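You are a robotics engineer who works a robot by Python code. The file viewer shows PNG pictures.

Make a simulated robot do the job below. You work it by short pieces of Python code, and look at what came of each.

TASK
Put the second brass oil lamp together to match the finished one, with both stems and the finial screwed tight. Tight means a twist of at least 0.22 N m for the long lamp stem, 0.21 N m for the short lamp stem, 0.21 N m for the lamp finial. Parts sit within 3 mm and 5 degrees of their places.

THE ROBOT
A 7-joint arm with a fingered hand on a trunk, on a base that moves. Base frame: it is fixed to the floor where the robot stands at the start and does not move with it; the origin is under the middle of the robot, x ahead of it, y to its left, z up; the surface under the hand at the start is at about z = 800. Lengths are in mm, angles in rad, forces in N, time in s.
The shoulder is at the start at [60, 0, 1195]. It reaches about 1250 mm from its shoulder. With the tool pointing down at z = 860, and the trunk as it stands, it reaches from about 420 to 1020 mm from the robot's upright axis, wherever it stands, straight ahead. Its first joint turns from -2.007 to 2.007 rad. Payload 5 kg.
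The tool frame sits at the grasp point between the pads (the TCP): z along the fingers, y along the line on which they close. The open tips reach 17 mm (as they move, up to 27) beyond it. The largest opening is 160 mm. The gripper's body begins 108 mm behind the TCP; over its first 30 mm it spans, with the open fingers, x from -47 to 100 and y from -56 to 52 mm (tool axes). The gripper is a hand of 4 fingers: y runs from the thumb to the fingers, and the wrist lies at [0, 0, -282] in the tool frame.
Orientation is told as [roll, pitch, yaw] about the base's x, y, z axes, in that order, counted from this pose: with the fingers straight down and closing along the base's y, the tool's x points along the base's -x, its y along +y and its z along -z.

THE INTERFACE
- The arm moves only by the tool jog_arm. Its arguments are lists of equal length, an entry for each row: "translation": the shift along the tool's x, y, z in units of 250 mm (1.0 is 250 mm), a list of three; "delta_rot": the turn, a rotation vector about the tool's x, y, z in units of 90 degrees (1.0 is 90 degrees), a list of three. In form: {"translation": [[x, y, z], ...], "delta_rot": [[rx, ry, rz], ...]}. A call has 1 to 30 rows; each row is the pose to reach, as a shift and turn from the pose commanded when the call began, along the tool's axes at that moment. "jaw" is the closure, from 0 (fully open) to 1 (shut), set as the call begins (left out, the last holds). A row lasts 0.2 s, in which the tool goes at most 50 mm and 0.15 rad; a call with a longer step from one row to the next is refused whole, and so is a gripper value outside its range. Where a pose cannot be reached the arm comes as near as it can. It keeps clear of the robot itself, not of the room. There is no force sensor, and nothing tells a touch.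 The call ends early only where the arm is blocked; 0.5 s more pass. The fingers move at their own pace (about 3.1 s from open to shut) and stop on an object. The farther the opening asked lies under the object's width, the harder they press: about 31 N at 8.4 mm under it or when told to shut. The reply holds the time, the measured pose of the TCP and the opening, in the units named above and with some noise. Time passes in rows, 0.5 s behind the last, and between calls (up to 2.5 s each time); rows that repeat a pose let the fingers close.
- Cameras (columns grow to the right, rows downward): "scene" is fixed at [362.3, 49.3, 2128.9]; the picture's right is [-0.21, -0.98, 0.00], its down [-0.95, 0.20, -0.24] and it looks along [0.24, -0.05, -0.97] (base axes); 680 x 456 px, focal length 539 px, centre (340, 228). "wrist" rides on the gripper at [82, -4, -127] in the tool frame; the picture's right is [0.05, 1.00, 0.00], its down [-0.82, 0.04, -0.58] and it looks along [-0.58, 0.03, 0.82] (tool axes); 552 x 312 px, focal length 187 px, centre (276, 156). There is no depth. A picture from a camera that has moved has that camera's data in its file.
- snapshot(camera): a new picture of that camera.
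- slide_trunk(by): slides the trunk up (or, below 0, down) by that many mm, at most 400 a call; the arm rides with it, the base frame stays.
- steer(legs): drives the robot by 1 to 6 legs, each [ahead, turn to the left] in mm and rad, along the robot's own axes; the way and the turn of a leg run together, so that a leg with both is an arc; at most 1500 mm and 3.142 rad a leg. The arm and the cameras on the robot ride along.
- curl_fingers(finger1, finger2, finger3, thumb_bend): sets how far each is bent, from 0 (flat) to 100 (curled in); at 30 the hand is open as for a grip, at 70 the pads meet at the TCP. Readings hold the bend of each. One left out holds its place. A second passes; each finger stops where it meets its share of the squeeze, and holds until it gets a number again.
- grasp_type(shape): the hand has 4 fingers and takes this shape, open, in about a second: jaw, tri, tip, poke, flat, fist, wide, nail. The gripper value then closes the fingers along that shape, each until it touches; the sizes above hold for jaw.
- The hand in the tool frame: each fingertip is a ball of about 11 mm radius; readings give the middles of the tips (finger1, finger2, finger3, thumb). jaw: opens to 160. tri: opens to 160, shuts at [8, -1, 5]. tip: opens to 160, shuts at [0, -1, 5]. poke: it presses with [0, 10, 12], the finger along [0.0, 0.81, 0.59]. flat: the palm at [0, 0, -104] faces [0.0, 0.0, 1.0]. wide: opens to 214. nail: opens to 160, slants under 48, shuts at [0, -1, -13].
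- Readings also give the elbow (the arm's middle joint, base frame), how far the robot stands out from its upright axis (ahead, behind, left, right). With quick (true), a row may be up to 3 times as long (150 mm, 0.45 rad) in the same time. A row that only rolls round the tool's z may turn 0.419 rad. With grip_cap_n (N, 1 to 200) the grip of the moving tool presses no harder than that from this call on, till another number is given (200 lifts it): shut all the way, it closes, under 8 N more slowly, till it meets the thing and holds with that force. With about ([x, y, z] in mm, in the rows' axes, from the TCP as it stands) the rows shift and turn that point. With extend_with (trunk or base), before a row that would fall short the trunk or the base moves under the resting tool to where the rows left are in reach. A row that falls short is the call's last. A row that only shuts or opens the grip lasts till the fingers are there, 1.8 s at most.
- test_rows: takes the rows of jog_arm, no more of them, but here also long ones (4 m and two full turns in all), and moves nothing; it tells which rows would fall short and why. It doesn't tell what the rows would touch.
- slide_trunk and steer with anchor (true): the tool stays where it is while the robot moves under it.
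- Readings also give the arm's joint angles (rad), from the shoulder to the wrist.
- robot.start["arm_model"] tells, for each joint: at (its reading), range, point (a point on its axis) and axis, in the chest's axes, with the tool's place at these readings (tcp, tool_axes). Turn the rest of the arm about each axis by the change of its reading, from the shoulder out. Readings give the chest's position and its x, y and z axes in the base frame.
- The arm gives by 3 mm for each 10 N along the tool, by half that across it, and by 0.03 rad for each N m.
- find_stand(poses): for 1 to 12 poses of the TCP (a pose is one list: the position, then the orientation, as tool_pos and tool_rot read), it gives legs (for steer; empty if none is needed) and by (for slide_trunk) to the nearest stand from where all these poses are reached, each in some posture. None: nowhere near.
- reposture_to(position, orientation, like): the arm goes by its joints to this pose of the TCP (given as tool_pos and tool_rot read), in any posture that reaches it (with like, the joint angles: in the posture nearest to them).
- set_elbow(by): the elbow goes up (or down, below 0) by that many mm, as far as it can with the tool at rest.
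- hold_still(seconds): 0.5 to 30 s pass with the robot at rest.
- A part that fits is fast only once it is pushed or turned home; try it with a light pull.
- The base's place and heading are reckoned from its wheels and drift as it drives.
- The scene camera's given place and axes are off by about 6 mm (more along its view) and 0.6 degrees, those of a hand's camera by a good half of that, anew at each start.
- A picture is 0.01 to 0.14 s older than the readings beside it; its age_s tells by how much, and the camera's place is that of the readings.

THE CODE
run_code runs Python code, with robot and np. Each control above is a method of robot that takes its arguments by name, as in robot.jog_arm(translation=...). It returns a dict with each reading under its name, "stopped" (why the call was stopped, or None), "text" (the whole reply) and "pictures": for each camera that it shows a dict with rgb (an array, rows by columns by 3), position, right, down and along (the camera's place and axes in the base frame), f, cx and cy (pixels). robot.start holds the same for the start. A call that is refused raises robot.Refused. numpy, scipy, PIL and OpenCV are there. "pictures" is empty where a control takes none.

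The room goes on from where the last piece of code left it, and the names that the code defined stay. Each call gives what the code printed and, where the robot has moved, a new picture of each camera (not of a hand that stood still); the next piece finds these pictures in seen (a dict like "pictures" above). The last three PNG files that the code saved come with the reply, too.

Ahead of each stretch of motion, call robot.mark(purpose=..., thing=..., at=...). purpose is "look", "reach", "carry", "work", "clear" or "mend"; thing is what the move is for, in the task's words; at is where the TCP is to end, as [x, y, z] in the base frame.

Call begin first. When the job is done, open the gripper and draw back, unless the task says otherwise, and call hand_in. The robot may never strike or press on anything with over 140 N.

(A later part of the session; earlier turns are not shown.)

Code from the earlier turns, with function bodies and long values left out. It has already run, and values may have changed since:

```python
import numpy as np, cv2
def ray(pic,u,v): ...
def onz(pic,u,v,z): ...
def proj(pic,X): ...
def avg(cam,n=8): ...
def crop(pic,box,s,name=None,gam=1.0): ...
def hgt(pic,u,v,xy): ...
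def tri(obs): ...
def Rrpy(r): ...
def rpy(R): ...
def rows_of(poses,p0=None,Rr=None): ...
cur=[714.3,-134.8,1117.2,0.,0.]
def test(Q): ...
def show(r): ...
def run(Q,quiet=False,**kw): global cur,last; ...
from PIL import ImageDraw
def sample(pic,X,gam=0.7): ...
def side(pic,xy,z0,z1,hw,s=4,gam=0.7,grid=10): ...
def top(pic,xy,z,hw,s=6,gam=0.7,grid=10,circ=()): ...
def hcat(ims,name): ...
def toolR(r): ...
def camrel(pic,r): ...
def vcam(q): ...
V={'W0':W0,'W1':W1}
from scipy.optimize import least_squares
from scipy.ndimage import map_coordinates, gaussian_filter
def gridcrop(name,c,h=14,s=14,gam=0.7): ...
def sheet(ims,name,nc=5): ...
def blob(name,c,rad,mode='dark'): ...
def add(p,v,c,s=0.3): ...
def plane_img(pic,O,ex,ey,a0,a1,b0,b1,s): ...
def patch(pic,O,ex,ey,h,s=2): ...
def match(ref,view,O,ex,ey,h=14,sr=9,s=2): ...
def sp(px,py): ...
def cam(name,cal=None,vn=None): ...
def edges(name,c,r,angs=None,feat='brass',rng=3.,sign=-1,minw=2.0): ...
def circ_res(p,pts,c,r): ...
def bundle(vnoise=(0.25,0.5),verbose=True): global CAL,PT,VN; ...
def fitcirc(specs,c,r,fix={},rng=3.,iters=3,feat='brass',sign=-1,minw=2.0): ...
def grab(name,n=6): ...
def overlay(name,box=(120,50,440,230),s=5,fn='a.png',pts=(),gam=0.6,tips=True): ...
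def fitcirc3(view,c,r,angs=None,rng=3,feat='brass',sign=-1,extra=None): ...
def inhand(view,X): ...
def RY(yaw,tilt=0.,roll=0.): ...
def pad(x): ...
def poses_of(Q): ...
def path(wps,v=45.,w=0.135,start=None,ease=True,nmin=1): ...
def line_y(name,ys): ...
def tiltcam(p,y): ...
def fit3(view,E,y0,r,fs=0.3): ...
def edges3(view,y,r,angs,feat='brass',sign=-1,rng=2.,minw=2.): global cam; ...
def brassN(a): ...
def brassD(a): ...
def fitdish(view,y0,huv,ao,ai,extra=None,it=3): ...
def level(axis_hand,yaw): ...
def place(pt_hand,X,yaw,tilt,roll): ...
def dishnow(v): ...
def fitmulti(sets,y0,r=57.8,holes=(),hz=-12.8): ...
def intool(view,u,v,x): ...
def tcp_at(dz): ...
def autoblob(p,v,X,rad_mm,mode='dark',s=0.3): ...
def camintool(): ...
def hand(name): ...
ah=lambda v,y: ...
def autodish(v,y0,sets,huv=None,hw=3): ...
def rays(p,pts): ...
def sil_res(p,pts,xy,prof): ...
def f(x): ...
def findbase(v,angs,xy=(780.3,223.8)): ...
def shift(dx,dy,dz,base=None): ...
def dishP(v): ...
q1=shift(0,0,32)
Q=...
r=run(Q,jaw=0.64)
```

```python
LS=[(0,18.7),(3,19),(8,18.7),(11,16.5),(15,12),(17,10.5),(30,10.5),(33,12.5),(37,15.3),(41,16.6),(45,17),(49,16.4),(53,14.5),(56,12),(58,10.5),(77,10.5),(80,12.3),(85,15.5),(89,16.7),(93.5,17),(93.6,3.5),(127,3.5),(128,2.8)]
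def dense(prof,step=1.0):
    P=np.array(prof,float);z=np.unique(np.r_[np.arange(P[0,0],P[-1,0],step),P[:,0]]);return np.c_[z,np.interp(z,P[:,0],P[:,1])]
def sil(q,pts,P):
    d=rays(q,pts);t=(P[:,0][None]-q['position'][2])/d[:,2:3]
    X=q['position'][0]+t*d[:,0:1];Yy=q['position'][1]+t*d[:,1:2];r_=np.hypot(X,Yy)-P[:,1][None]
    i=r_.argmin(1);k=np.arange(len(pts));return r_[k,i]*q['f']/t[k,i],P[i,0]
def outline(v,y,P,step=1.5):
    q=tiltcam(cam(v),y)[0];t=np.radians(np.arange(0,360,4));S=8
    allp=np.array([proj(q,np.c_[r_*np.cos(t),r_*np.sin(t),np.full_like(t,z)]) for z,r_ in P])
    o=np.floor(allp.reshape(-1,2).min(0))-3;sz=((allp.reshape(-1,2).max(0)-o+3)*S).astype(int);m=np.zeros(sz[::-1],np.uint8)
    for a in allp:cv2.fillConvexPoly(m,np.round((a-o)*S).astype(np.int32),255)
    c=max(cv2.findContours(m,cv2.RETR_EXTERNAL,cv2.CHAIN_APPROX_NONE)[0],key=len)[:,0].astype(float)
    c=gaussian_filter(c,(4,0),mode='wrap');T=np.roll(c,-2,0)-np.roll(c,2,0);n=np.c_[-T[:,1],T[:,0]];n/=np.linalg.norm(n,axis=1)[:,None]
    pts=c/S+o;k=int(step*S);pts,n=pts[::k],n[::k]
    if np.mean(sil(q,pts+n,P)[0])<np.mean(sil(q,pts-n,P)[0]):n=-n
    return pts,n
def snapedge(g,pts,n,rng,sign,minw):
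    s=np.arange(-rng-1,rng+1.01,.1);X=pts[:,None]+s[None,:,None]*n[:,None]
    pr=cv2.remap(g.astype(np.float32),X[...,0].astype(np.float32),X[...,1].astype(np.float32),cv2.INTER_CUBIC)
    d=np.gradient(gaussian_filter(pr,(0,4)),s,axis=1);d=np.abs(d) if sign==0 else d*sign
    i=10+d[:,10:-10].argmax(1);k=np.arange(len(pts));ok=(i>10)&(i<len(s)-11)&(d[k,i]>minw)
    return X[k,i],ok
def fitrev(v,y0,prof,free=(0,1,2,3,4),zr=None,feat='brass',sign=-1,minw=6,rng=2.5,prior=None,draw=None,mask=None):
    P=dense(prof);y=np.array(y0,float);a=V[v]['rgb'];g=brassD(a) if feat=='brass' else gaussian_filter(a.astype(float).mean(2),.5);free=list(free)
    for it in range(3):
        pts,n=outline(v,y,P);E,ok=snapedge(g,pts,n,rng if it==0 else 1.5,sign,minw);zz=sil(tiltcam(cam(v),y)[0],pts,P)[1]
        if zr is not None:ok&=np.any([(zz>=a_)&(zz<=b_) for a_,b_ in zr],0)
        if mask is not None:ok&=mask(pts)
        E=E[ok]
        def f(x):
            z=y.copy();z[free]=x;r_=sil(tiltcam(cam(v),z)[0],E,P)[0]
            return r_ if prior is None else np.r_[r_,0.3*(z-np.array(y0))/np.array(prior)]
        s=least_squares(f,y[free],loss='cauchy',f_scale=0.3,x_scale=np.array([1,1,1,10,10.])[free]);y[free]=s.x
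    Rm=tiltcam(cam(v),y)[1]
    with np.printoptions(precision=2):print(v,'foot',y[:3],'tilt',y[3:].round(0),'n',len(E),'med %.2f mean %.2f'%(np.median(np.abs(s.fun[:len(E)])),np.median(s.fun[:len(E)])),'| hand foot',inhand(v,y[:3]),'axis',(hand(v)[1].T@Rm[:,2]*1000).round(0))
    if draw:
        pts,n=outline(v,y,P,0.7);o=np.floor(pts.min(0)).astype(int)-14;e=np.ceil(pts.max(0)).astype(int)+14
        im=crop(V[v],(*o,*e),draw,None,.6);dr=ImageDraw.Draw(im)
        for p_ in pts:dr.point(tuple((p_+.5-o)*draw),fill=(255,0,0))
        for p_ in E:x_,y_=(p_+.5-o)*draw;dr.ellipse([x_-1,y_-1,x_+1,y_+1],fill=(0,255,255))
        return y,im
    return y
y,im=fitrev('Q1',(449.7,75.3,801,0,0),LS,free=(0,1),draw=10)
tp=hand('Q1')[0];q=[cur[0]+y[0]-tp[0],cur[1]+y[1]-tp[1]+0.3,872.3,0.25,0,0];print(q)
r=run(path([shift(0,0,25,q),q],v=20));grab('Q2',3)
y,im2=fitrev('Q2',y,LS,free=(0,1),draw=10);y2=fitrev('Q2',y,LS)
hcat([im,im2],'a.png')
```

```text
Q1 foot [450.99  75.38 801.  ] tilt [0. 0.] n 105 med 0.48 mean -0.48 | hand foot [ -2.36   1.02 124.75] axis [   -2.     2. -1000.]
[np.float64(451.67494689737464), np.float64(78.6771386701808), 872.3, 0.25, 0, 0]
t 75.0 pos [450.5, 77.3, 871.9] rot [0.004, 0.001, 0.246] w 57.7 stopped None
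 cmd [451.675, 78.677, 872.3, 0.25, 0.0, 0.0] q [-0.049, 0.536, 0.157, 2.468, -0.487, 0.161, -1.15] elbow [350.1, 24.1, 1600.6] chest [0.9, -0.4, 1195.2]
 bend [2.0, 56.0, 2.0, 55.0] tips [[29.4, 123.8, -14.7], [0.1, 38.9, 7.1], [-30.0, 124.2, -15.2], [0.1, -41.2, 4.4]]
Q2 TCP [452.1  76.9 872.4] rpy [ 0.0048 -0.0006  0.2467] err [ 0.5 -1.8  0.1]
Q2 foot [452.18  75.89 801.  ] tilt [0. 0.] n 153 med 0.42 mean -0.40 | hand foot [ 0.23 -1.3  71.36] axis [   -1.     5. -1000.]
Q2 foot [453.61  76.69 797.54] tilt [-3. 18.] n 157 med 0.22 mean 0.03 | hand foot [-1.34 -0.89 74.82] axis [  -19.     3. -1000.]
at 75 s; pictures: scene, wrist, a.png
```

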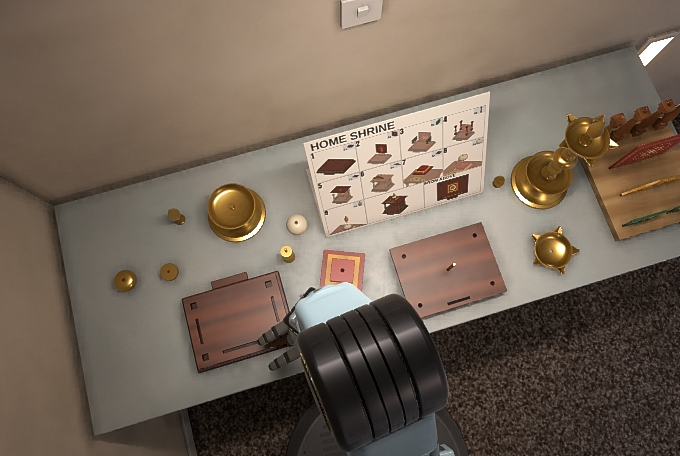

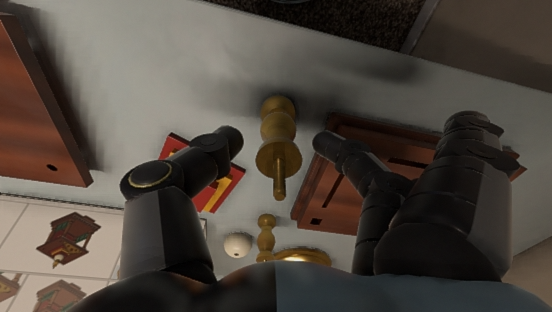

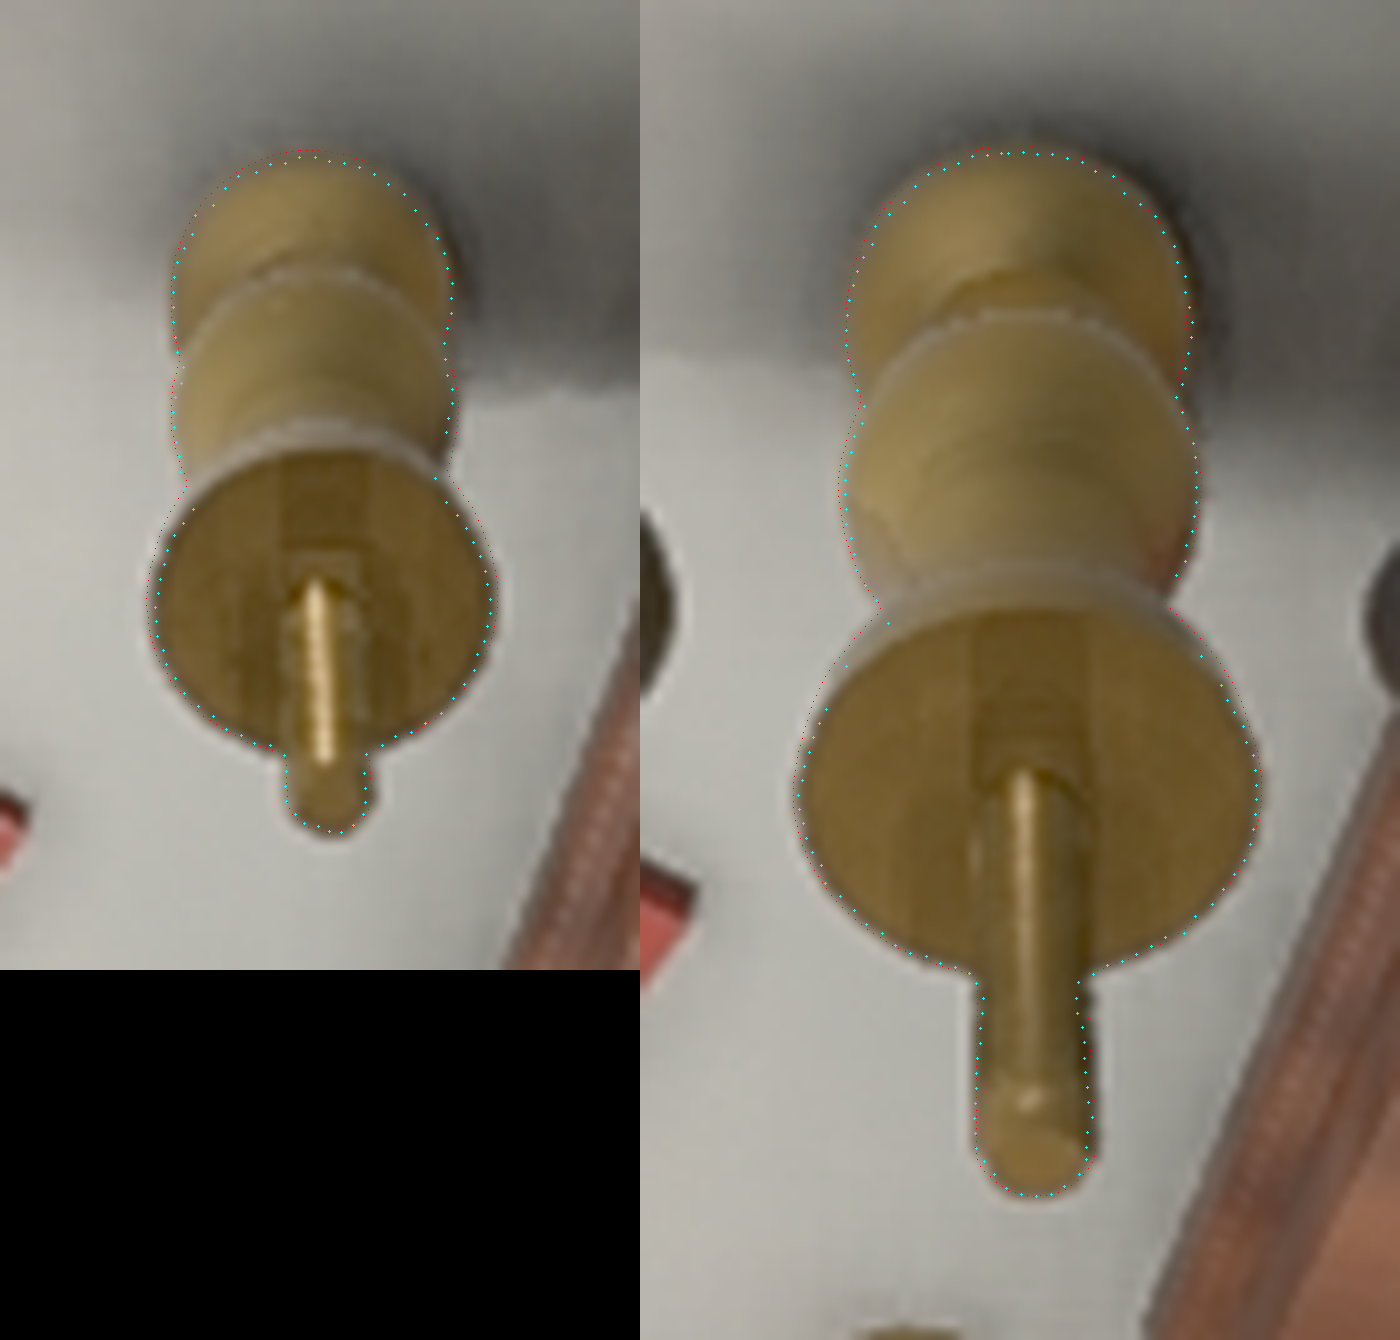

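```python
LS=[(z,r_-(0.38 if r_>5 else 0.2)) for z,r_ in LS]
y=fitrev('Q2',y,LS);y=fitrev('Q2',np.r_[y[:2],801,0,0],LS,free=(0,1))
r=run([shift(0.2,-0.8,0)]*10,jaw=1.0,grip_cap_n=16);grab('Q3',3)
y3,im=fitrev('Q3',y,LS,zr=[(0,50),(92,130)],draw=8,prior=(5,5,1,30,30))
hcat([im,overlay('Q3',box=(196,70,356,220),s=6,fn=None)],'a.png')
```

```text
Q2 foot [452.53  76.29 800.36] tilt [1. 6.] n 158 med 0.22 mean 0.04 | hand foot [-0.2 -1.  72. ] axis [   -6.     2. -1000.]
Q2 foot [452.43  76.02 801.  ] tilt [0. 0.] n 156 med 0.21 mean -0.03 | hand foot [-0.03 -1.23 71.36] axis [   -1.     5. -1000.]
t 78.8 pos [451.9, 76.6, 872.4] rot [0.006, -0.001, 0.246] w 17.0 stopped None
 cmd [451.875, 77.877, 872.3, 0.25, 0.0, 0.0] q [-0.047, 0.536, 0.157, 2.468, -0.489, 0.161, -1.152] elbow [350.1, 24.1, 1600.6] chest [0.8, -0.4, 1195.2]
 bend [24.0, 66.0, 24.0, 66.0] tips [[30.8, 98.1, 3.0], [-0.2, 17.9, 6.4], [-29.6, 98.2, 2.7], [0.7, -19.9, 3.5]]
Q3 TCP [452.7  76.4 872.3] rpy [ 0.0049 -0.0016  0.2469] err [ 0.8 -1.5 -0. ]
Q3 foot [451.26  76.54 802.97] tilt [ 16. -11.] n 131 med 0.25 mean -0.01 | hand foot [ 1.43  0.12 69.29] axis [   13.    -8. -1000.]
at 79 s; pictures: scene, wrist, a.png
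```

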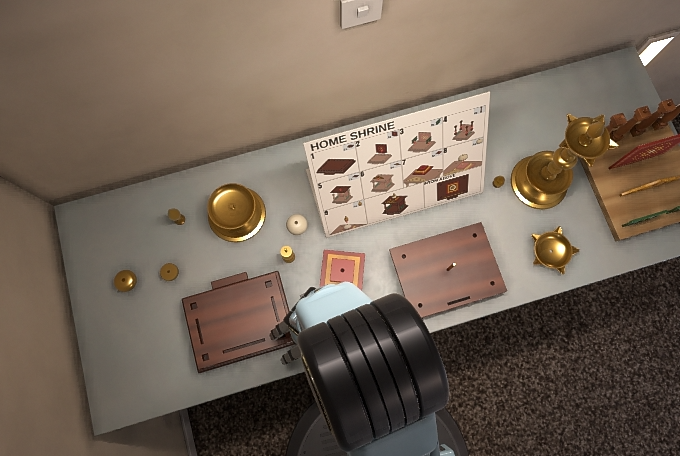

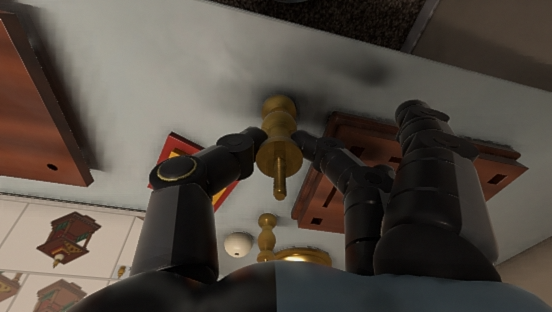

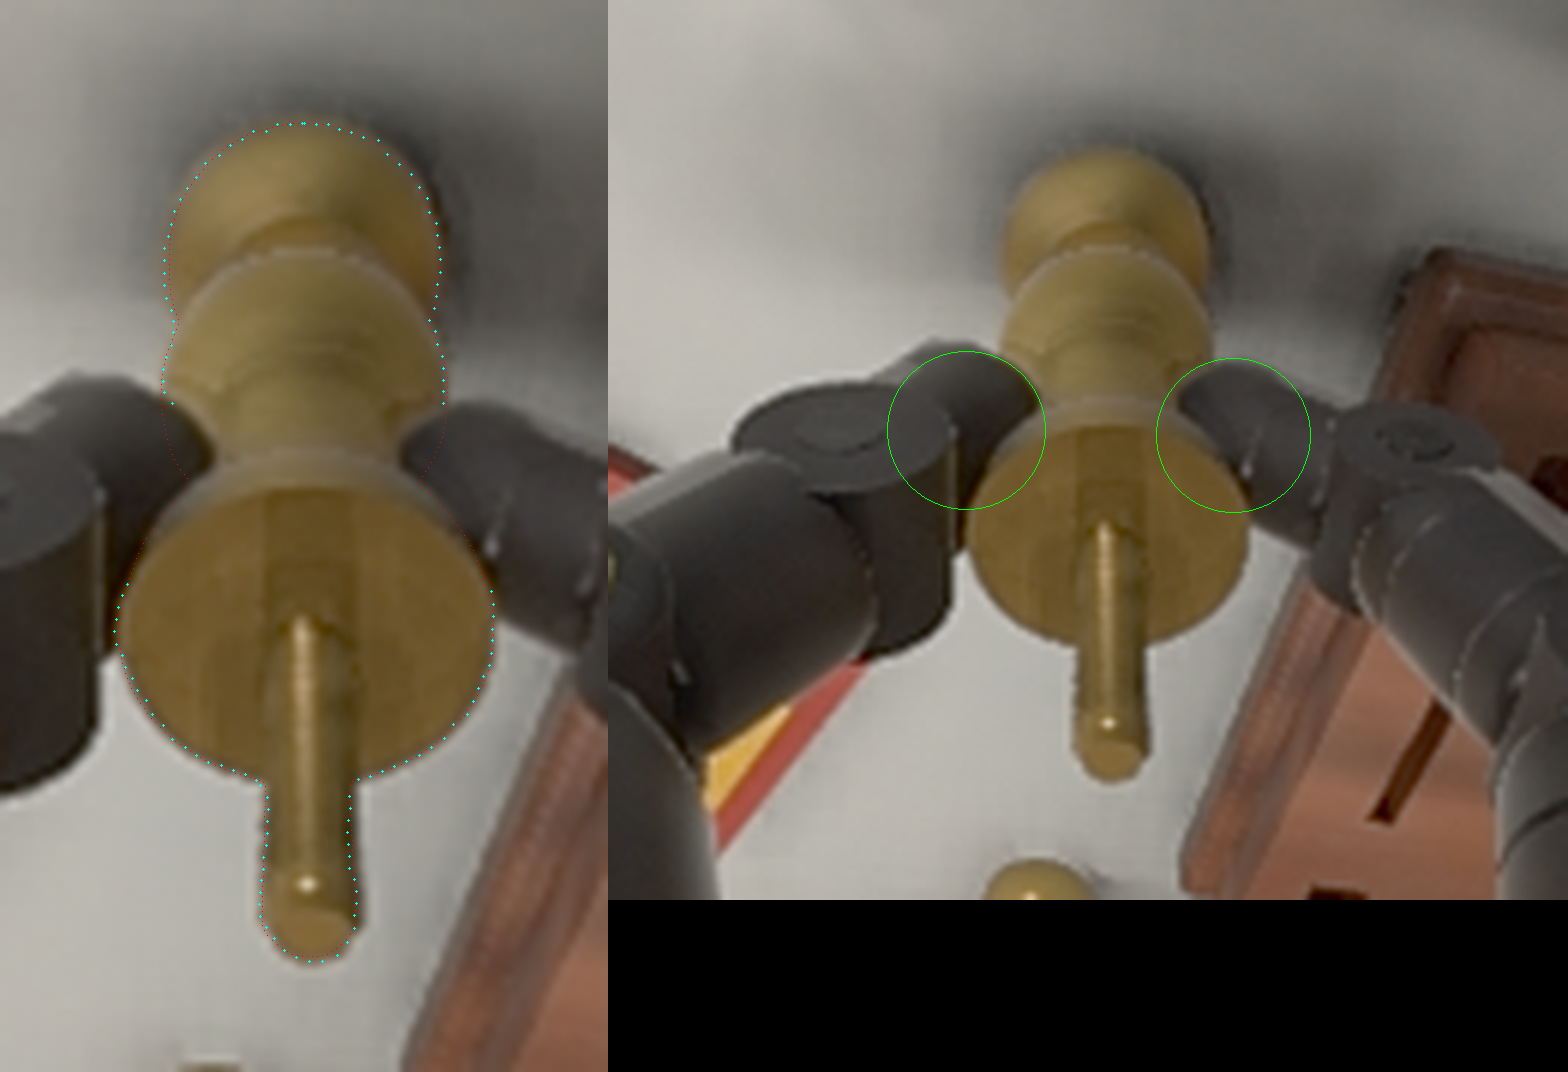

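```python
robot.mark(purpose="carry",thing="long lamp stem",at=[781,224,946])
q1=shift(0,0,8)
Q=np.r_[[q1],path([(456,80,925,0.33),(520,110,985,0.75),(720,200,1012,1.65),(780.5,223.8,1004,1.95)],v=40,w=0.13,start=q1)]
print(len(Q),test(Q))
r=run(Q);grab('R1',4);print([l for l in r['text'].split('\n') if 'allow' in l])
tp,R=hand('R1');y,im=fitrev('R1',np.r_[tp+R@np.array([0,-0.7,71.3]),0,0],LS,zr=[(92,130)],free=(0,1),draw=8)
hcat([im,overlay('R1',box=(176,20,376,220),s=5,fn=None,pts=[(780.8,224,876)])],'a.png')
```

```text
16 every row is in reach
fingertips at the last pose, as now bent (base frame): [[700.0, 159.0, 1001.0], [763.0, 217.0, 998.0], [678.0, 215.0, 1001.0], [798.0, 231.0, 1000.0]]
t 82.5 pos [780.1, 223.3, 1002.6] rot [0.001, 0.003, 1.946] w 16.4 stopped None
 cmd [780.5, 223.8, 1004.0, 1.95, 0.0, 0.0] q [0.178, 0.876, 0.766, 1.51, -0.674, 1.035, -2.756] elbow [461.8, -44.2, 1490.4] chest [-0.1, 0.4, 1195.5]
 bend [27.0, 66.0, 27.0, 66.0] tips [[29.7, 95.1, 5.5], [-0.2, 19.4, 6.6], [-29.5, 94.2, 5.2], [-0.4, -19.4, 3.0]]
R1 TCP [ 780.2  222.6 1002.5] rpy [0.0012 0.0038 1.9485] err [-0.3 -1.2 -1.5]
["joints allow a turn about the tool's z of: [6.283, -0.349]"]
R1 foot [780.26 220.99 931.19] tilt [0. 0.] n 52 med 0.46 mean 0.01 | hand foot [ 1.26  0.41 71.31] axis [    4.     1. -1000.]
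at 82 s; pictures: scene, wrist, a.png
```

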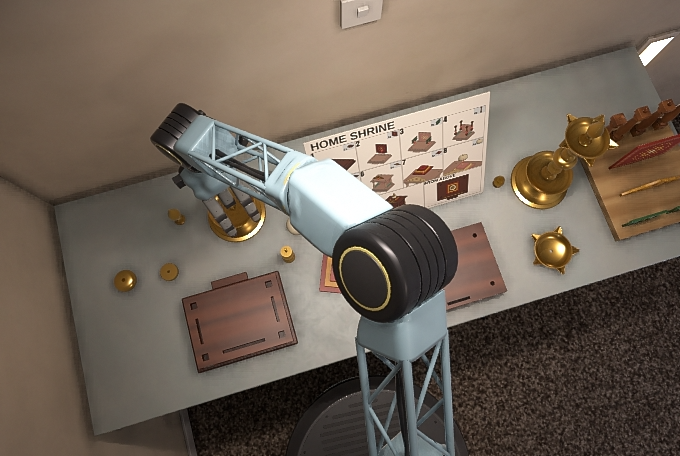

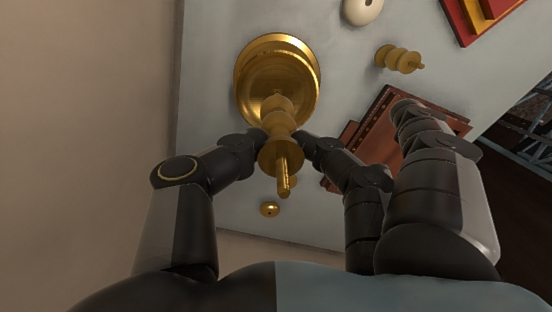

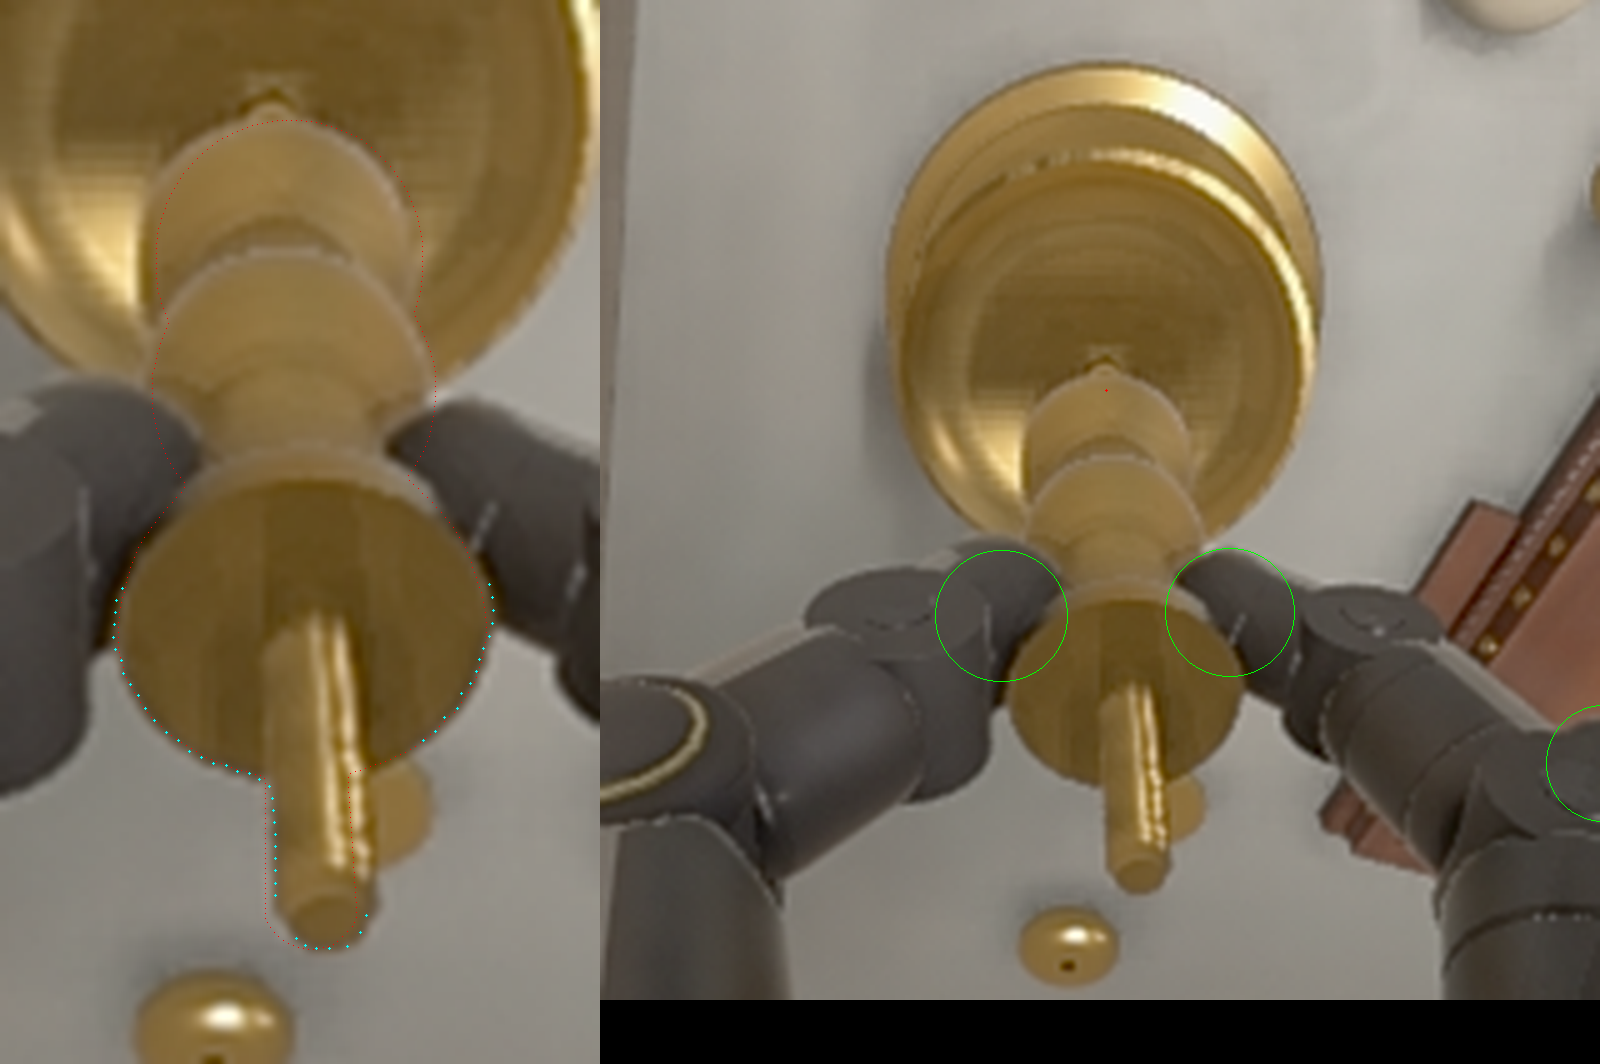

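```python
def stemfit2(v,y0,circs,prof,zr,prior=(3,3,1.0,40,40),draw=None):
    """circles (z,r,angles rel. to view dir,feat,sign) + silhouette parts"""
    P=dense(prof);y=np.array(y0,float);a=V[v]['rgb'];G={'brass':brassD(a),'lum':gaussian_filter(a.astype(float).mean(2),.5)}
    c=cam(v);az=np.degrees(np.arctan2(*(y[:2]-c['position'][:2])[::-1]))
    for it in range(3):
        rng=(2.5,1.4,1.2)[it];Es=[]
        for z,r_,an,ft,sg in circs:
            yy=y.copy();yy[:3]+=tiltcam(c,y)[1][:,2]*z;E=edges3(v,yy,r_,np.array(an)+az,ft,sg,rng,1.5)
            if len(E):Es.append((E,z,r_))
        pts,n=outline(v,y,P,1.0);zz=sil(tiltcam(c,y)[0],pts,P)[1];S=[]
        for a_,b_,ft,sg,mk in zr:
            E,ok=snapedge(G[ft],pts,n,rng,sg,3.);ok&=(zz>=a_)&(zz<=b_)
            if mk is not None:ok&=mk(pts,n)
            S.append(E[ok])
        S=np.concatenate(S) if S else np.zeros((0,2))
        def f(x):
            q=tiltcam(c,x)[0];return np.concatenate([circ_res(q,E,np.array([0,0,z]),r_) for E,z,r_ in Es]+([sil(q,S,P)[0]] if len(S) else [])+[0.3*(x-np.array(y0))/np.array(prior)])
        s=least_squares(f,y,loss='soft_l1',f_scale=0.3,x_scale=[1,1,1,10,10.]);y=s.x
    Rm=tiltcam(c,y)[1]
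    with np.printoptions(precision=2):print(v,'foot',y[:3],'tilt',y[3:].round(0),[len(e[0]) for e in Es],len(S),'med %.2f'%np.median(np.abs(s.fun[:-5])),'| hand foot',inhand(v,y[:3]),'axis',(hand(v)[1].T@Rm[:,2]*1000).round(0))
    if draw:
        box,sc=draw;o=np.array(box[:2]);im=crop(V[v],box,sc,None,.6);dr=ImageDraw.Draw(im)
        for p_ in outline(v,y,P,0.7)[0]:dr.point(tuple((p_+.5-o)*sc),fill=(255,0,0))
        for p_ in np.concatenate([e[0] for e in Es]+[S]):x_,y_=(p_+.5-o)*sc;dr.ellipse([x_-1,y_-1,x_+1,y_+1],fill=(0,255,255))
        return y,im
    return y
def yhand(v,foot,axis):
    tp,R=hand(v);ax=R@np.array(axis,float);return np.r_[tp+R@np.array(foot),-ax[1]*1000,ax[0]*1000]
circs=[(93.5,16.7,np.arange(140,221,5),'lum',1)]
ims=[]
for v,ft,ax in(('Q3',(0,-0.5,71.3),(0,0,-1)),('R1',(0,-1.5,71.3),(0,0.02,-1))):
    y,im=stemfit2(v,yhand(v,ft,ax),circs,LS,[(93,94,'lum',0,lambda p,n:(n[:,1]>0.25)&((n[:,0]<0)|(n[:,0]>.6))),(120,130,'lum',1,None),(0,10,'lum',0,lambda p,n:n[:,1]<-0.2)],draw=((250,85,312,208),10));ims.append(im)
hcat(ims,'a.png')
```

```text
Q3 foot [450.42  76.13 803.38] tilt [10. -1.] [11] 92 med 0.26 | hand foot [ 2.35 -0.08 68.87] axis [    2.    -4. -1000.]
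R1 foot [782.73 220.96 932.83] tilt [ 10. -22.] [14] 97 med 0.21 | hand foot [ 2.2  -1.87 69.67] axis [    5.    25. -1000.]
at 82 s; pictures: a.png
```

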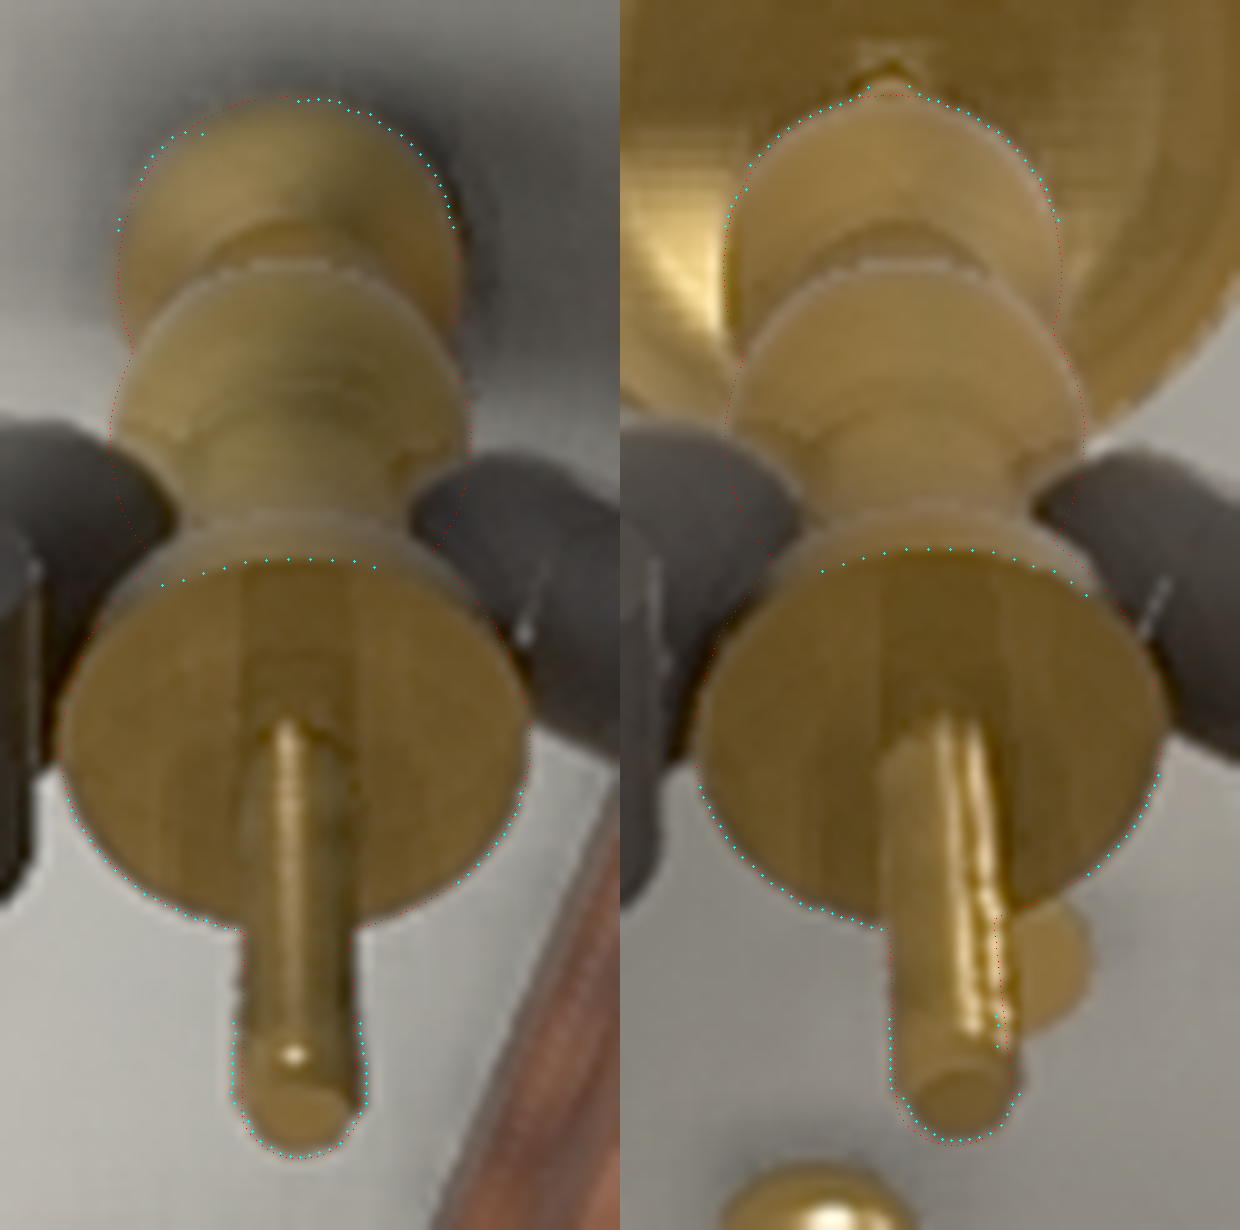

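```python
b=findbase('R1',np.arange(195,390,3))
d=fitcirc([('R1',np.r_[np.arange(28,75,3),np.arange(150,195,3)])],(781,224,874.7),57.8,fix={2:874.7,3:57.8})
di=fitcirc([('R1',np.arange(200,330,3))],(781,224,874.7),55.3,fix={2:874.7,3:55.3},feat='lum',sign=1)
print('scene dish',fitcirc([('S8',np.arange(-20,120,4))],(781,224,874.7),57.8,fix={2:874.7,3:57.8}),findbase('S8',np.arange(130,330,3)))
hcat([top(cam('R1'),b,874.7,70,6,circ=[57.8,55.3]),top(cam('R1'),b,863.5,15,20,circ=[5.3],grid=5)],'a.png')
```

```text
base in R1 [781.47, 224.64] 65 med 0.31
circle [782.27 223.63 874.7   57.8 ] n [31] med res 0.17
circle [782.24 224.22 874.7   55.3 ] n [39] med res 0.10
circle [782.01 224.19 874.7   57.8 ] n [32] med res 0.09
base in S8 [781.34, 224.72] 57 med 0.80
scene dish [782.  224.2 874.7  57.8] [781.3 224.7]
at 82 s; pictures: a.png
```

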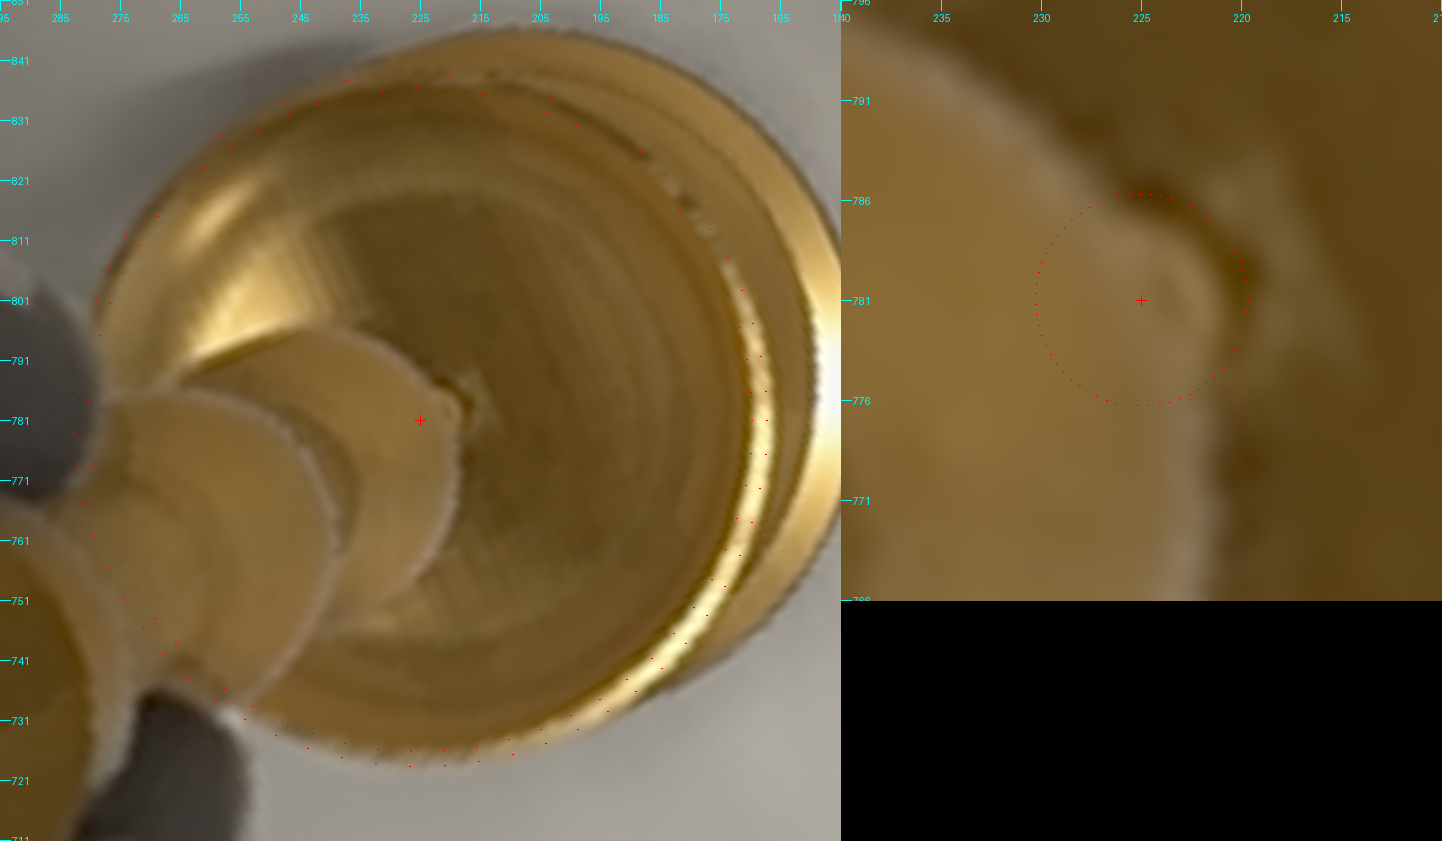

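```python
FH=np.array([2.2,-2.3,71.0]);AH=np.array([0.004,0.034,-1]);AH/=np.linalg.norm(AH)
Y=1.95;ti,ro=level(AH,Y);q=place(FH,np.array([781.6,224.4,879.5])-(-0.3,-1.0,-1.2),Y,ti,ro);print(np.round(q,3))
r=run(path([shift(0,0,20,q),q],v=20));grab('R2',3)
def lsnow(v,foot,axis,draw=True):
    out=stemfit2(v,yhand(v,np.array(foot)-1.3*np.array([0,0,1.]),axis),circs,LS,[(93,94,'lum',0,lambda p,n:(n[:,1]>0.25)&((n[:,0]<0)|(n[:,0]>.6))),(120,130,'lum',1,None),(0,10,'lum',0,lambda p,n:n[:,1]<-0.2)],draw=((250,85,312,208),8))
    return out
y,im=lsnow('R2',FH,AH)
def lampnow(v,z=874.7):
    az=np.degrees(cur[3])
    b=findbase(v,np.arange(100,261,3)+az);d=fitcirc([(v,np.arange(130,231,3)+az)],(782,224,z),55.3,fix={2:z,3:55.3},feat='lum',sign=0)
    return b,d
b,d=lampnow('R2')
hcat([im,top(cam('R2'),b,874.7,70,7,circ=[57.8,55.3])],'a.png')
```

```text
[781.1 227.8 951.7   1.9  -0.    0. ]
t 83.7 pos [781.2, 225.8, 951.9] rot [0.034, 0.003, 1.948] w 16.4 stopped None
 cmd [781.086, 227.75, 951.728, 1.95, -0.004, 0.034] q [0.145, 0.948, 0.731, 1.485, -0.696, 1.018, -2.745] elbow [484.4, -31.1, 1459.2] chest [-0.1, 0.4, 1195.5]
 bend [27.0, 66.0, 27.0, 66.0] tips [[29.7, 95.1, 5.5], [-0.2, 19.4, 6.6], [-29.5, 94.2, 5.2], [-0.4, -19.4, 3.0]]
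R2 TCP [781.3 224.7 950.6] rpy [0.0346 0.0039 1.9479] err [ 0.2 -3.  -1.1]
R2 foot [781.72 222.33 881.06] tilt [-1.  8.] [13] 101 med 0.21 | hand foot [ 2.14 -1.95 69.54] axis [    6.    26. -1000.]
base in R2 [781.26, 224.12] 54 med 0.28
circle [782.32 223.61 874.7   55.3 ] n [32] med res 0.10
at 84 s; pictures: scene, wrist, a.png
```

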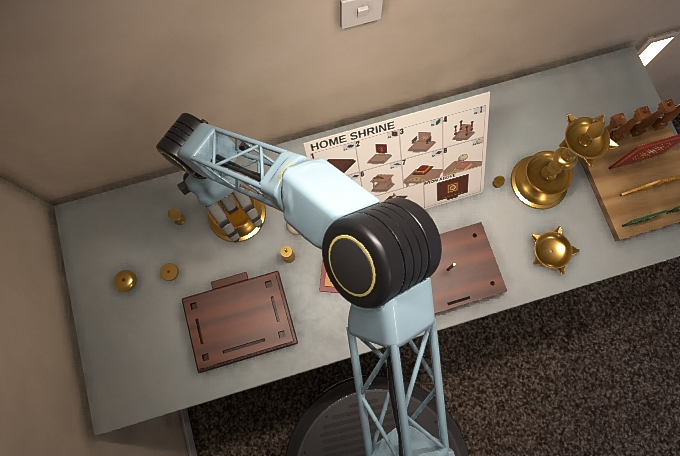

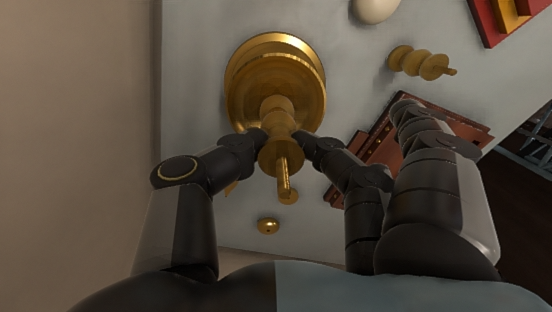

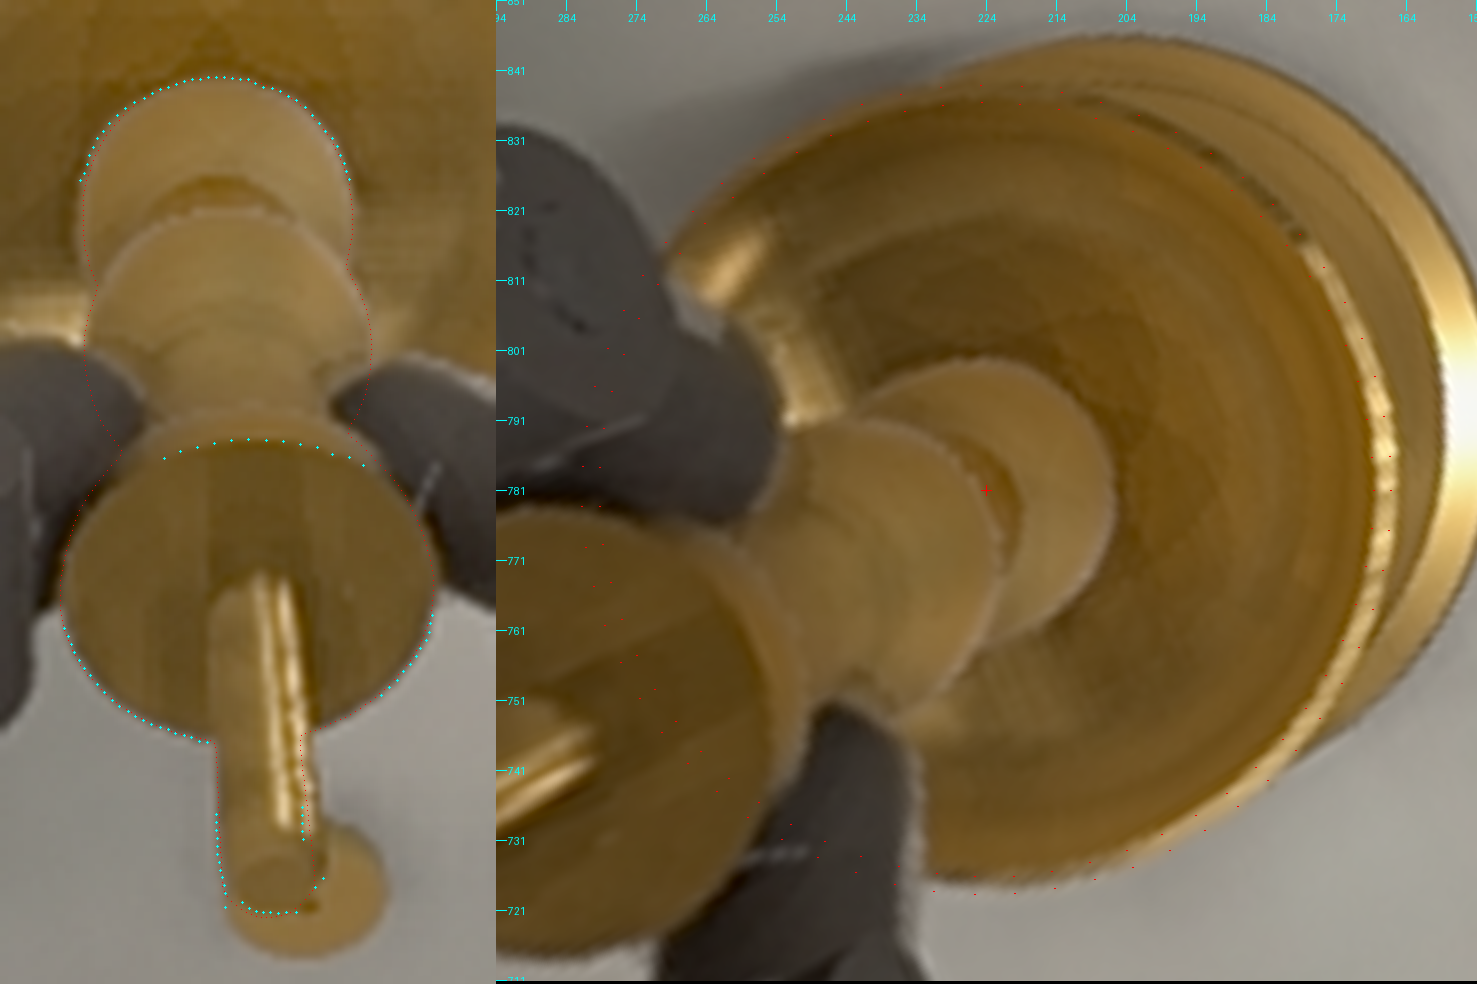

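```python
FH=np.array([2.15,-1.95,70.9]);AH=np.array([0.005,0.026,-1]);AH/=np.linalg.norm(AH)
def footcmd(q=None):
    q=cur if q is None else q;return np.array(q[:3])+RY(*q[3:])@FH
f0=footcmd();ti,ro=level(AH,Y)
Q=[place(FH,f0+(-0.2,1.8,dz),Y,ti,ro) for dz in(-0.8,-2,-3.5,-5,-6.5)]
r=run(Q);grab('R3',3)
y,im=lsnow('R3',FH,AH);b,d=lampnow('R3')
hcat([im,top(cam('R3'),b,874.7,70,7,circ=[57.8,55.3])],'a.png')
```

```text
t 85.0 pos [779.7, 230.1, 946.5] rot [0.025, 0.008, 1.948] w 16.7 stopped None
 cmd [780.333, 229.406, 945.227, 1.95, -0.005, 0.026] q [0.136, 0.949, 0.724, 1.492, -0.707, 1.002, -2.731] elbow [482.3, -29.4, 1460.3] chest [-0.3, 0.2, 1195.6]
 bend [27.0, 66.0, 27.0, 66.0] tips [[29.7, 95.1, 5.5], [-0.2, 19.4, 6.6], [-29.5, 94.2, 5.2], [-0.4, -19.4, 3.0]]
R3 TCP [780.4 228.1 947. ] rpy [0.0279 0.0083 1.9481] err [ 0.1 -1.3  1.8]
R3 foot [781.38 225.51 877.73] tilt [-5.  1.] [13] 104 med 0.24 | hand foot [ 2.21 -1.85 69.27] axis [    4.    25. -1000.]
base in R3 [780.61, 222.91] 54 med 0.17
circle [781.59 222.61 874.7   55.3 ] n [31] med res 0.11
at 85 s; pictures: scene, wrist, a.png
```

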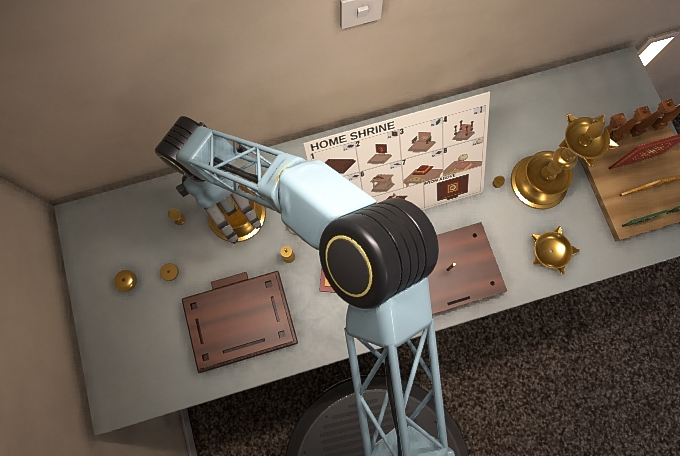

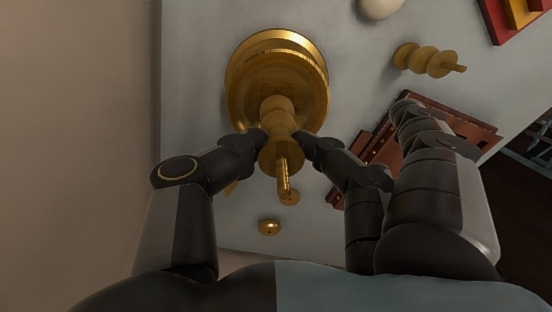

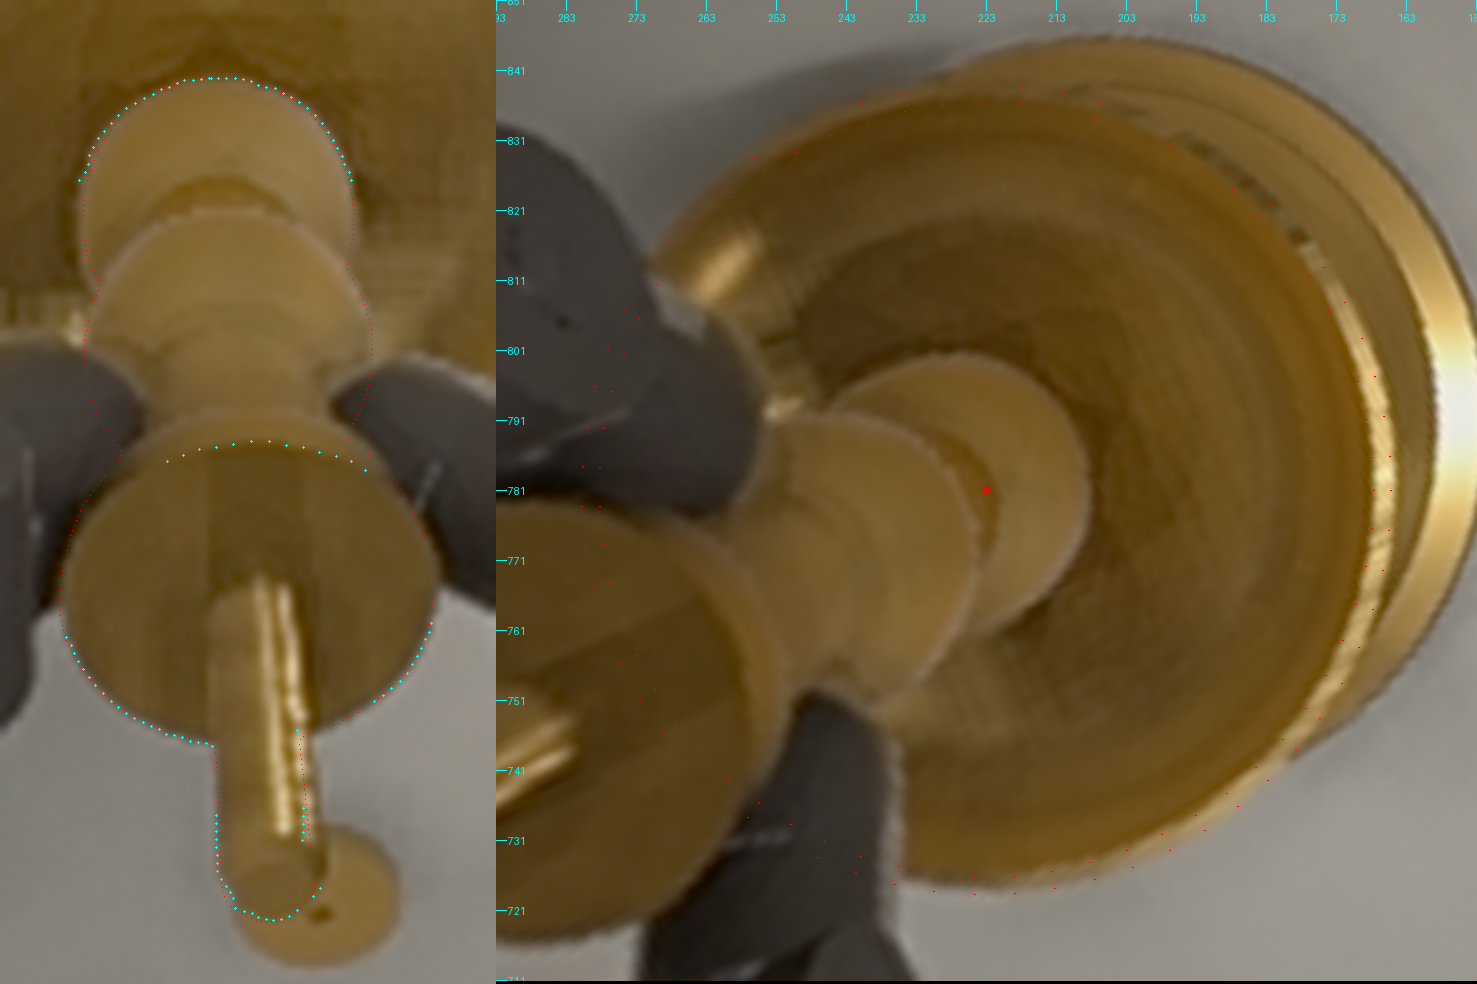

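```python
def relmove(va,vb,pts,h=9):
    """match patches around world points between two views; print apparent world shift"""
    out=[]
    for n,X in pts.items():
        X=np.array(X,float);ca,cb=cam(va),cam(vb)
        def pt(c,hh,s=2):
            A_,B_=np.meshgrid(np.arange(-hh*s,hh*s+1)/s,np.arange(-hh*s,hh*s+1)/s)
            return gaussian_filter(sample(c,X+np.stack([A_,B_,0*A_],-1),1.0).astype(np.float32),(1,1,0))
        a,b=pt(ca,h),pt(cb,h+6);m=cv2.matchTemplate(b,a,cv2.TM_CCOEFF_NORMED);j,i=np.unravel_index(m.argmax(),m.shape)
        if min(i,j)==0 or max(i,j)==m.shape[0]-1:print(n,'-');continue
        di=.5*(m[j,i-1]-m[j,i+1])/(m[j,i-1]-2*m[j,i]+m[j,i+1]);dj=.5*(m[j-1,i]-m[j+1,i])/(m[j-1,i]-2*m[j,i]+m[j+1,i])
        out.append(((i+di)/2-6,(j+dj)/2-6));print(n,np.round(out[-1],2).tolist(),'%.2f'%m[j,i],end='; ')
    print();return out
pts=dict(short=(643,116,810),ball=(668.9,516.7,820),plat=(612,152,815),dome=(725,92,812),roof=(625,20,815))
relmove('R1','R2',pts,20);relmove('R2','R3',pts,20)
for v in('R1','R2','R3'):print(v,V[v]['r']['tool_pos'],hand(v)[0],V[v]['r']['joint angles'],np.round(V[v]['cmd'],3).tolist())
```

```text
short [0.32, -0.88] 0.92; ball [0.6, -2.33] 0.99; plat [2.01, -0.79] 0.95; dome -
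roof -

short [-1.62, -1.57] 0.99; ball [-1.4, 0.49] 1.00; plat [-1.45, -1.09] 0.95; dome [-5.23, 1.05] 0.98; roof -

R1 [780.1, 223.3, 1002.6] [ 780.2  222.6 1002.5] [0.178, 0.876, 0.766, 1.51, -0.674, 1.035, -2.756] [780.5, 223.8, 1004.0, 1.95, 0.0, 0.0]
R2 [781.2, 225.8, 951.9] [781.3 224.7 950.6] [0.145, 0.948, 0.731, 1.485, -0.696, 1.018, -2.745] [781.086, 227.75, 951.728, 1.95, -0.004, 0.034]
R3 [779.7, 230.1, 946.5] [780.4 228.1 947. ] [0.136, 0.949, 0.724, 1.492, -0.707, 1.002, -2.731] [780.333, 229.406, 945.227, 1.95, -0.005, 0.026]
at 85 s; pictures: none, as the robot has not moved
```

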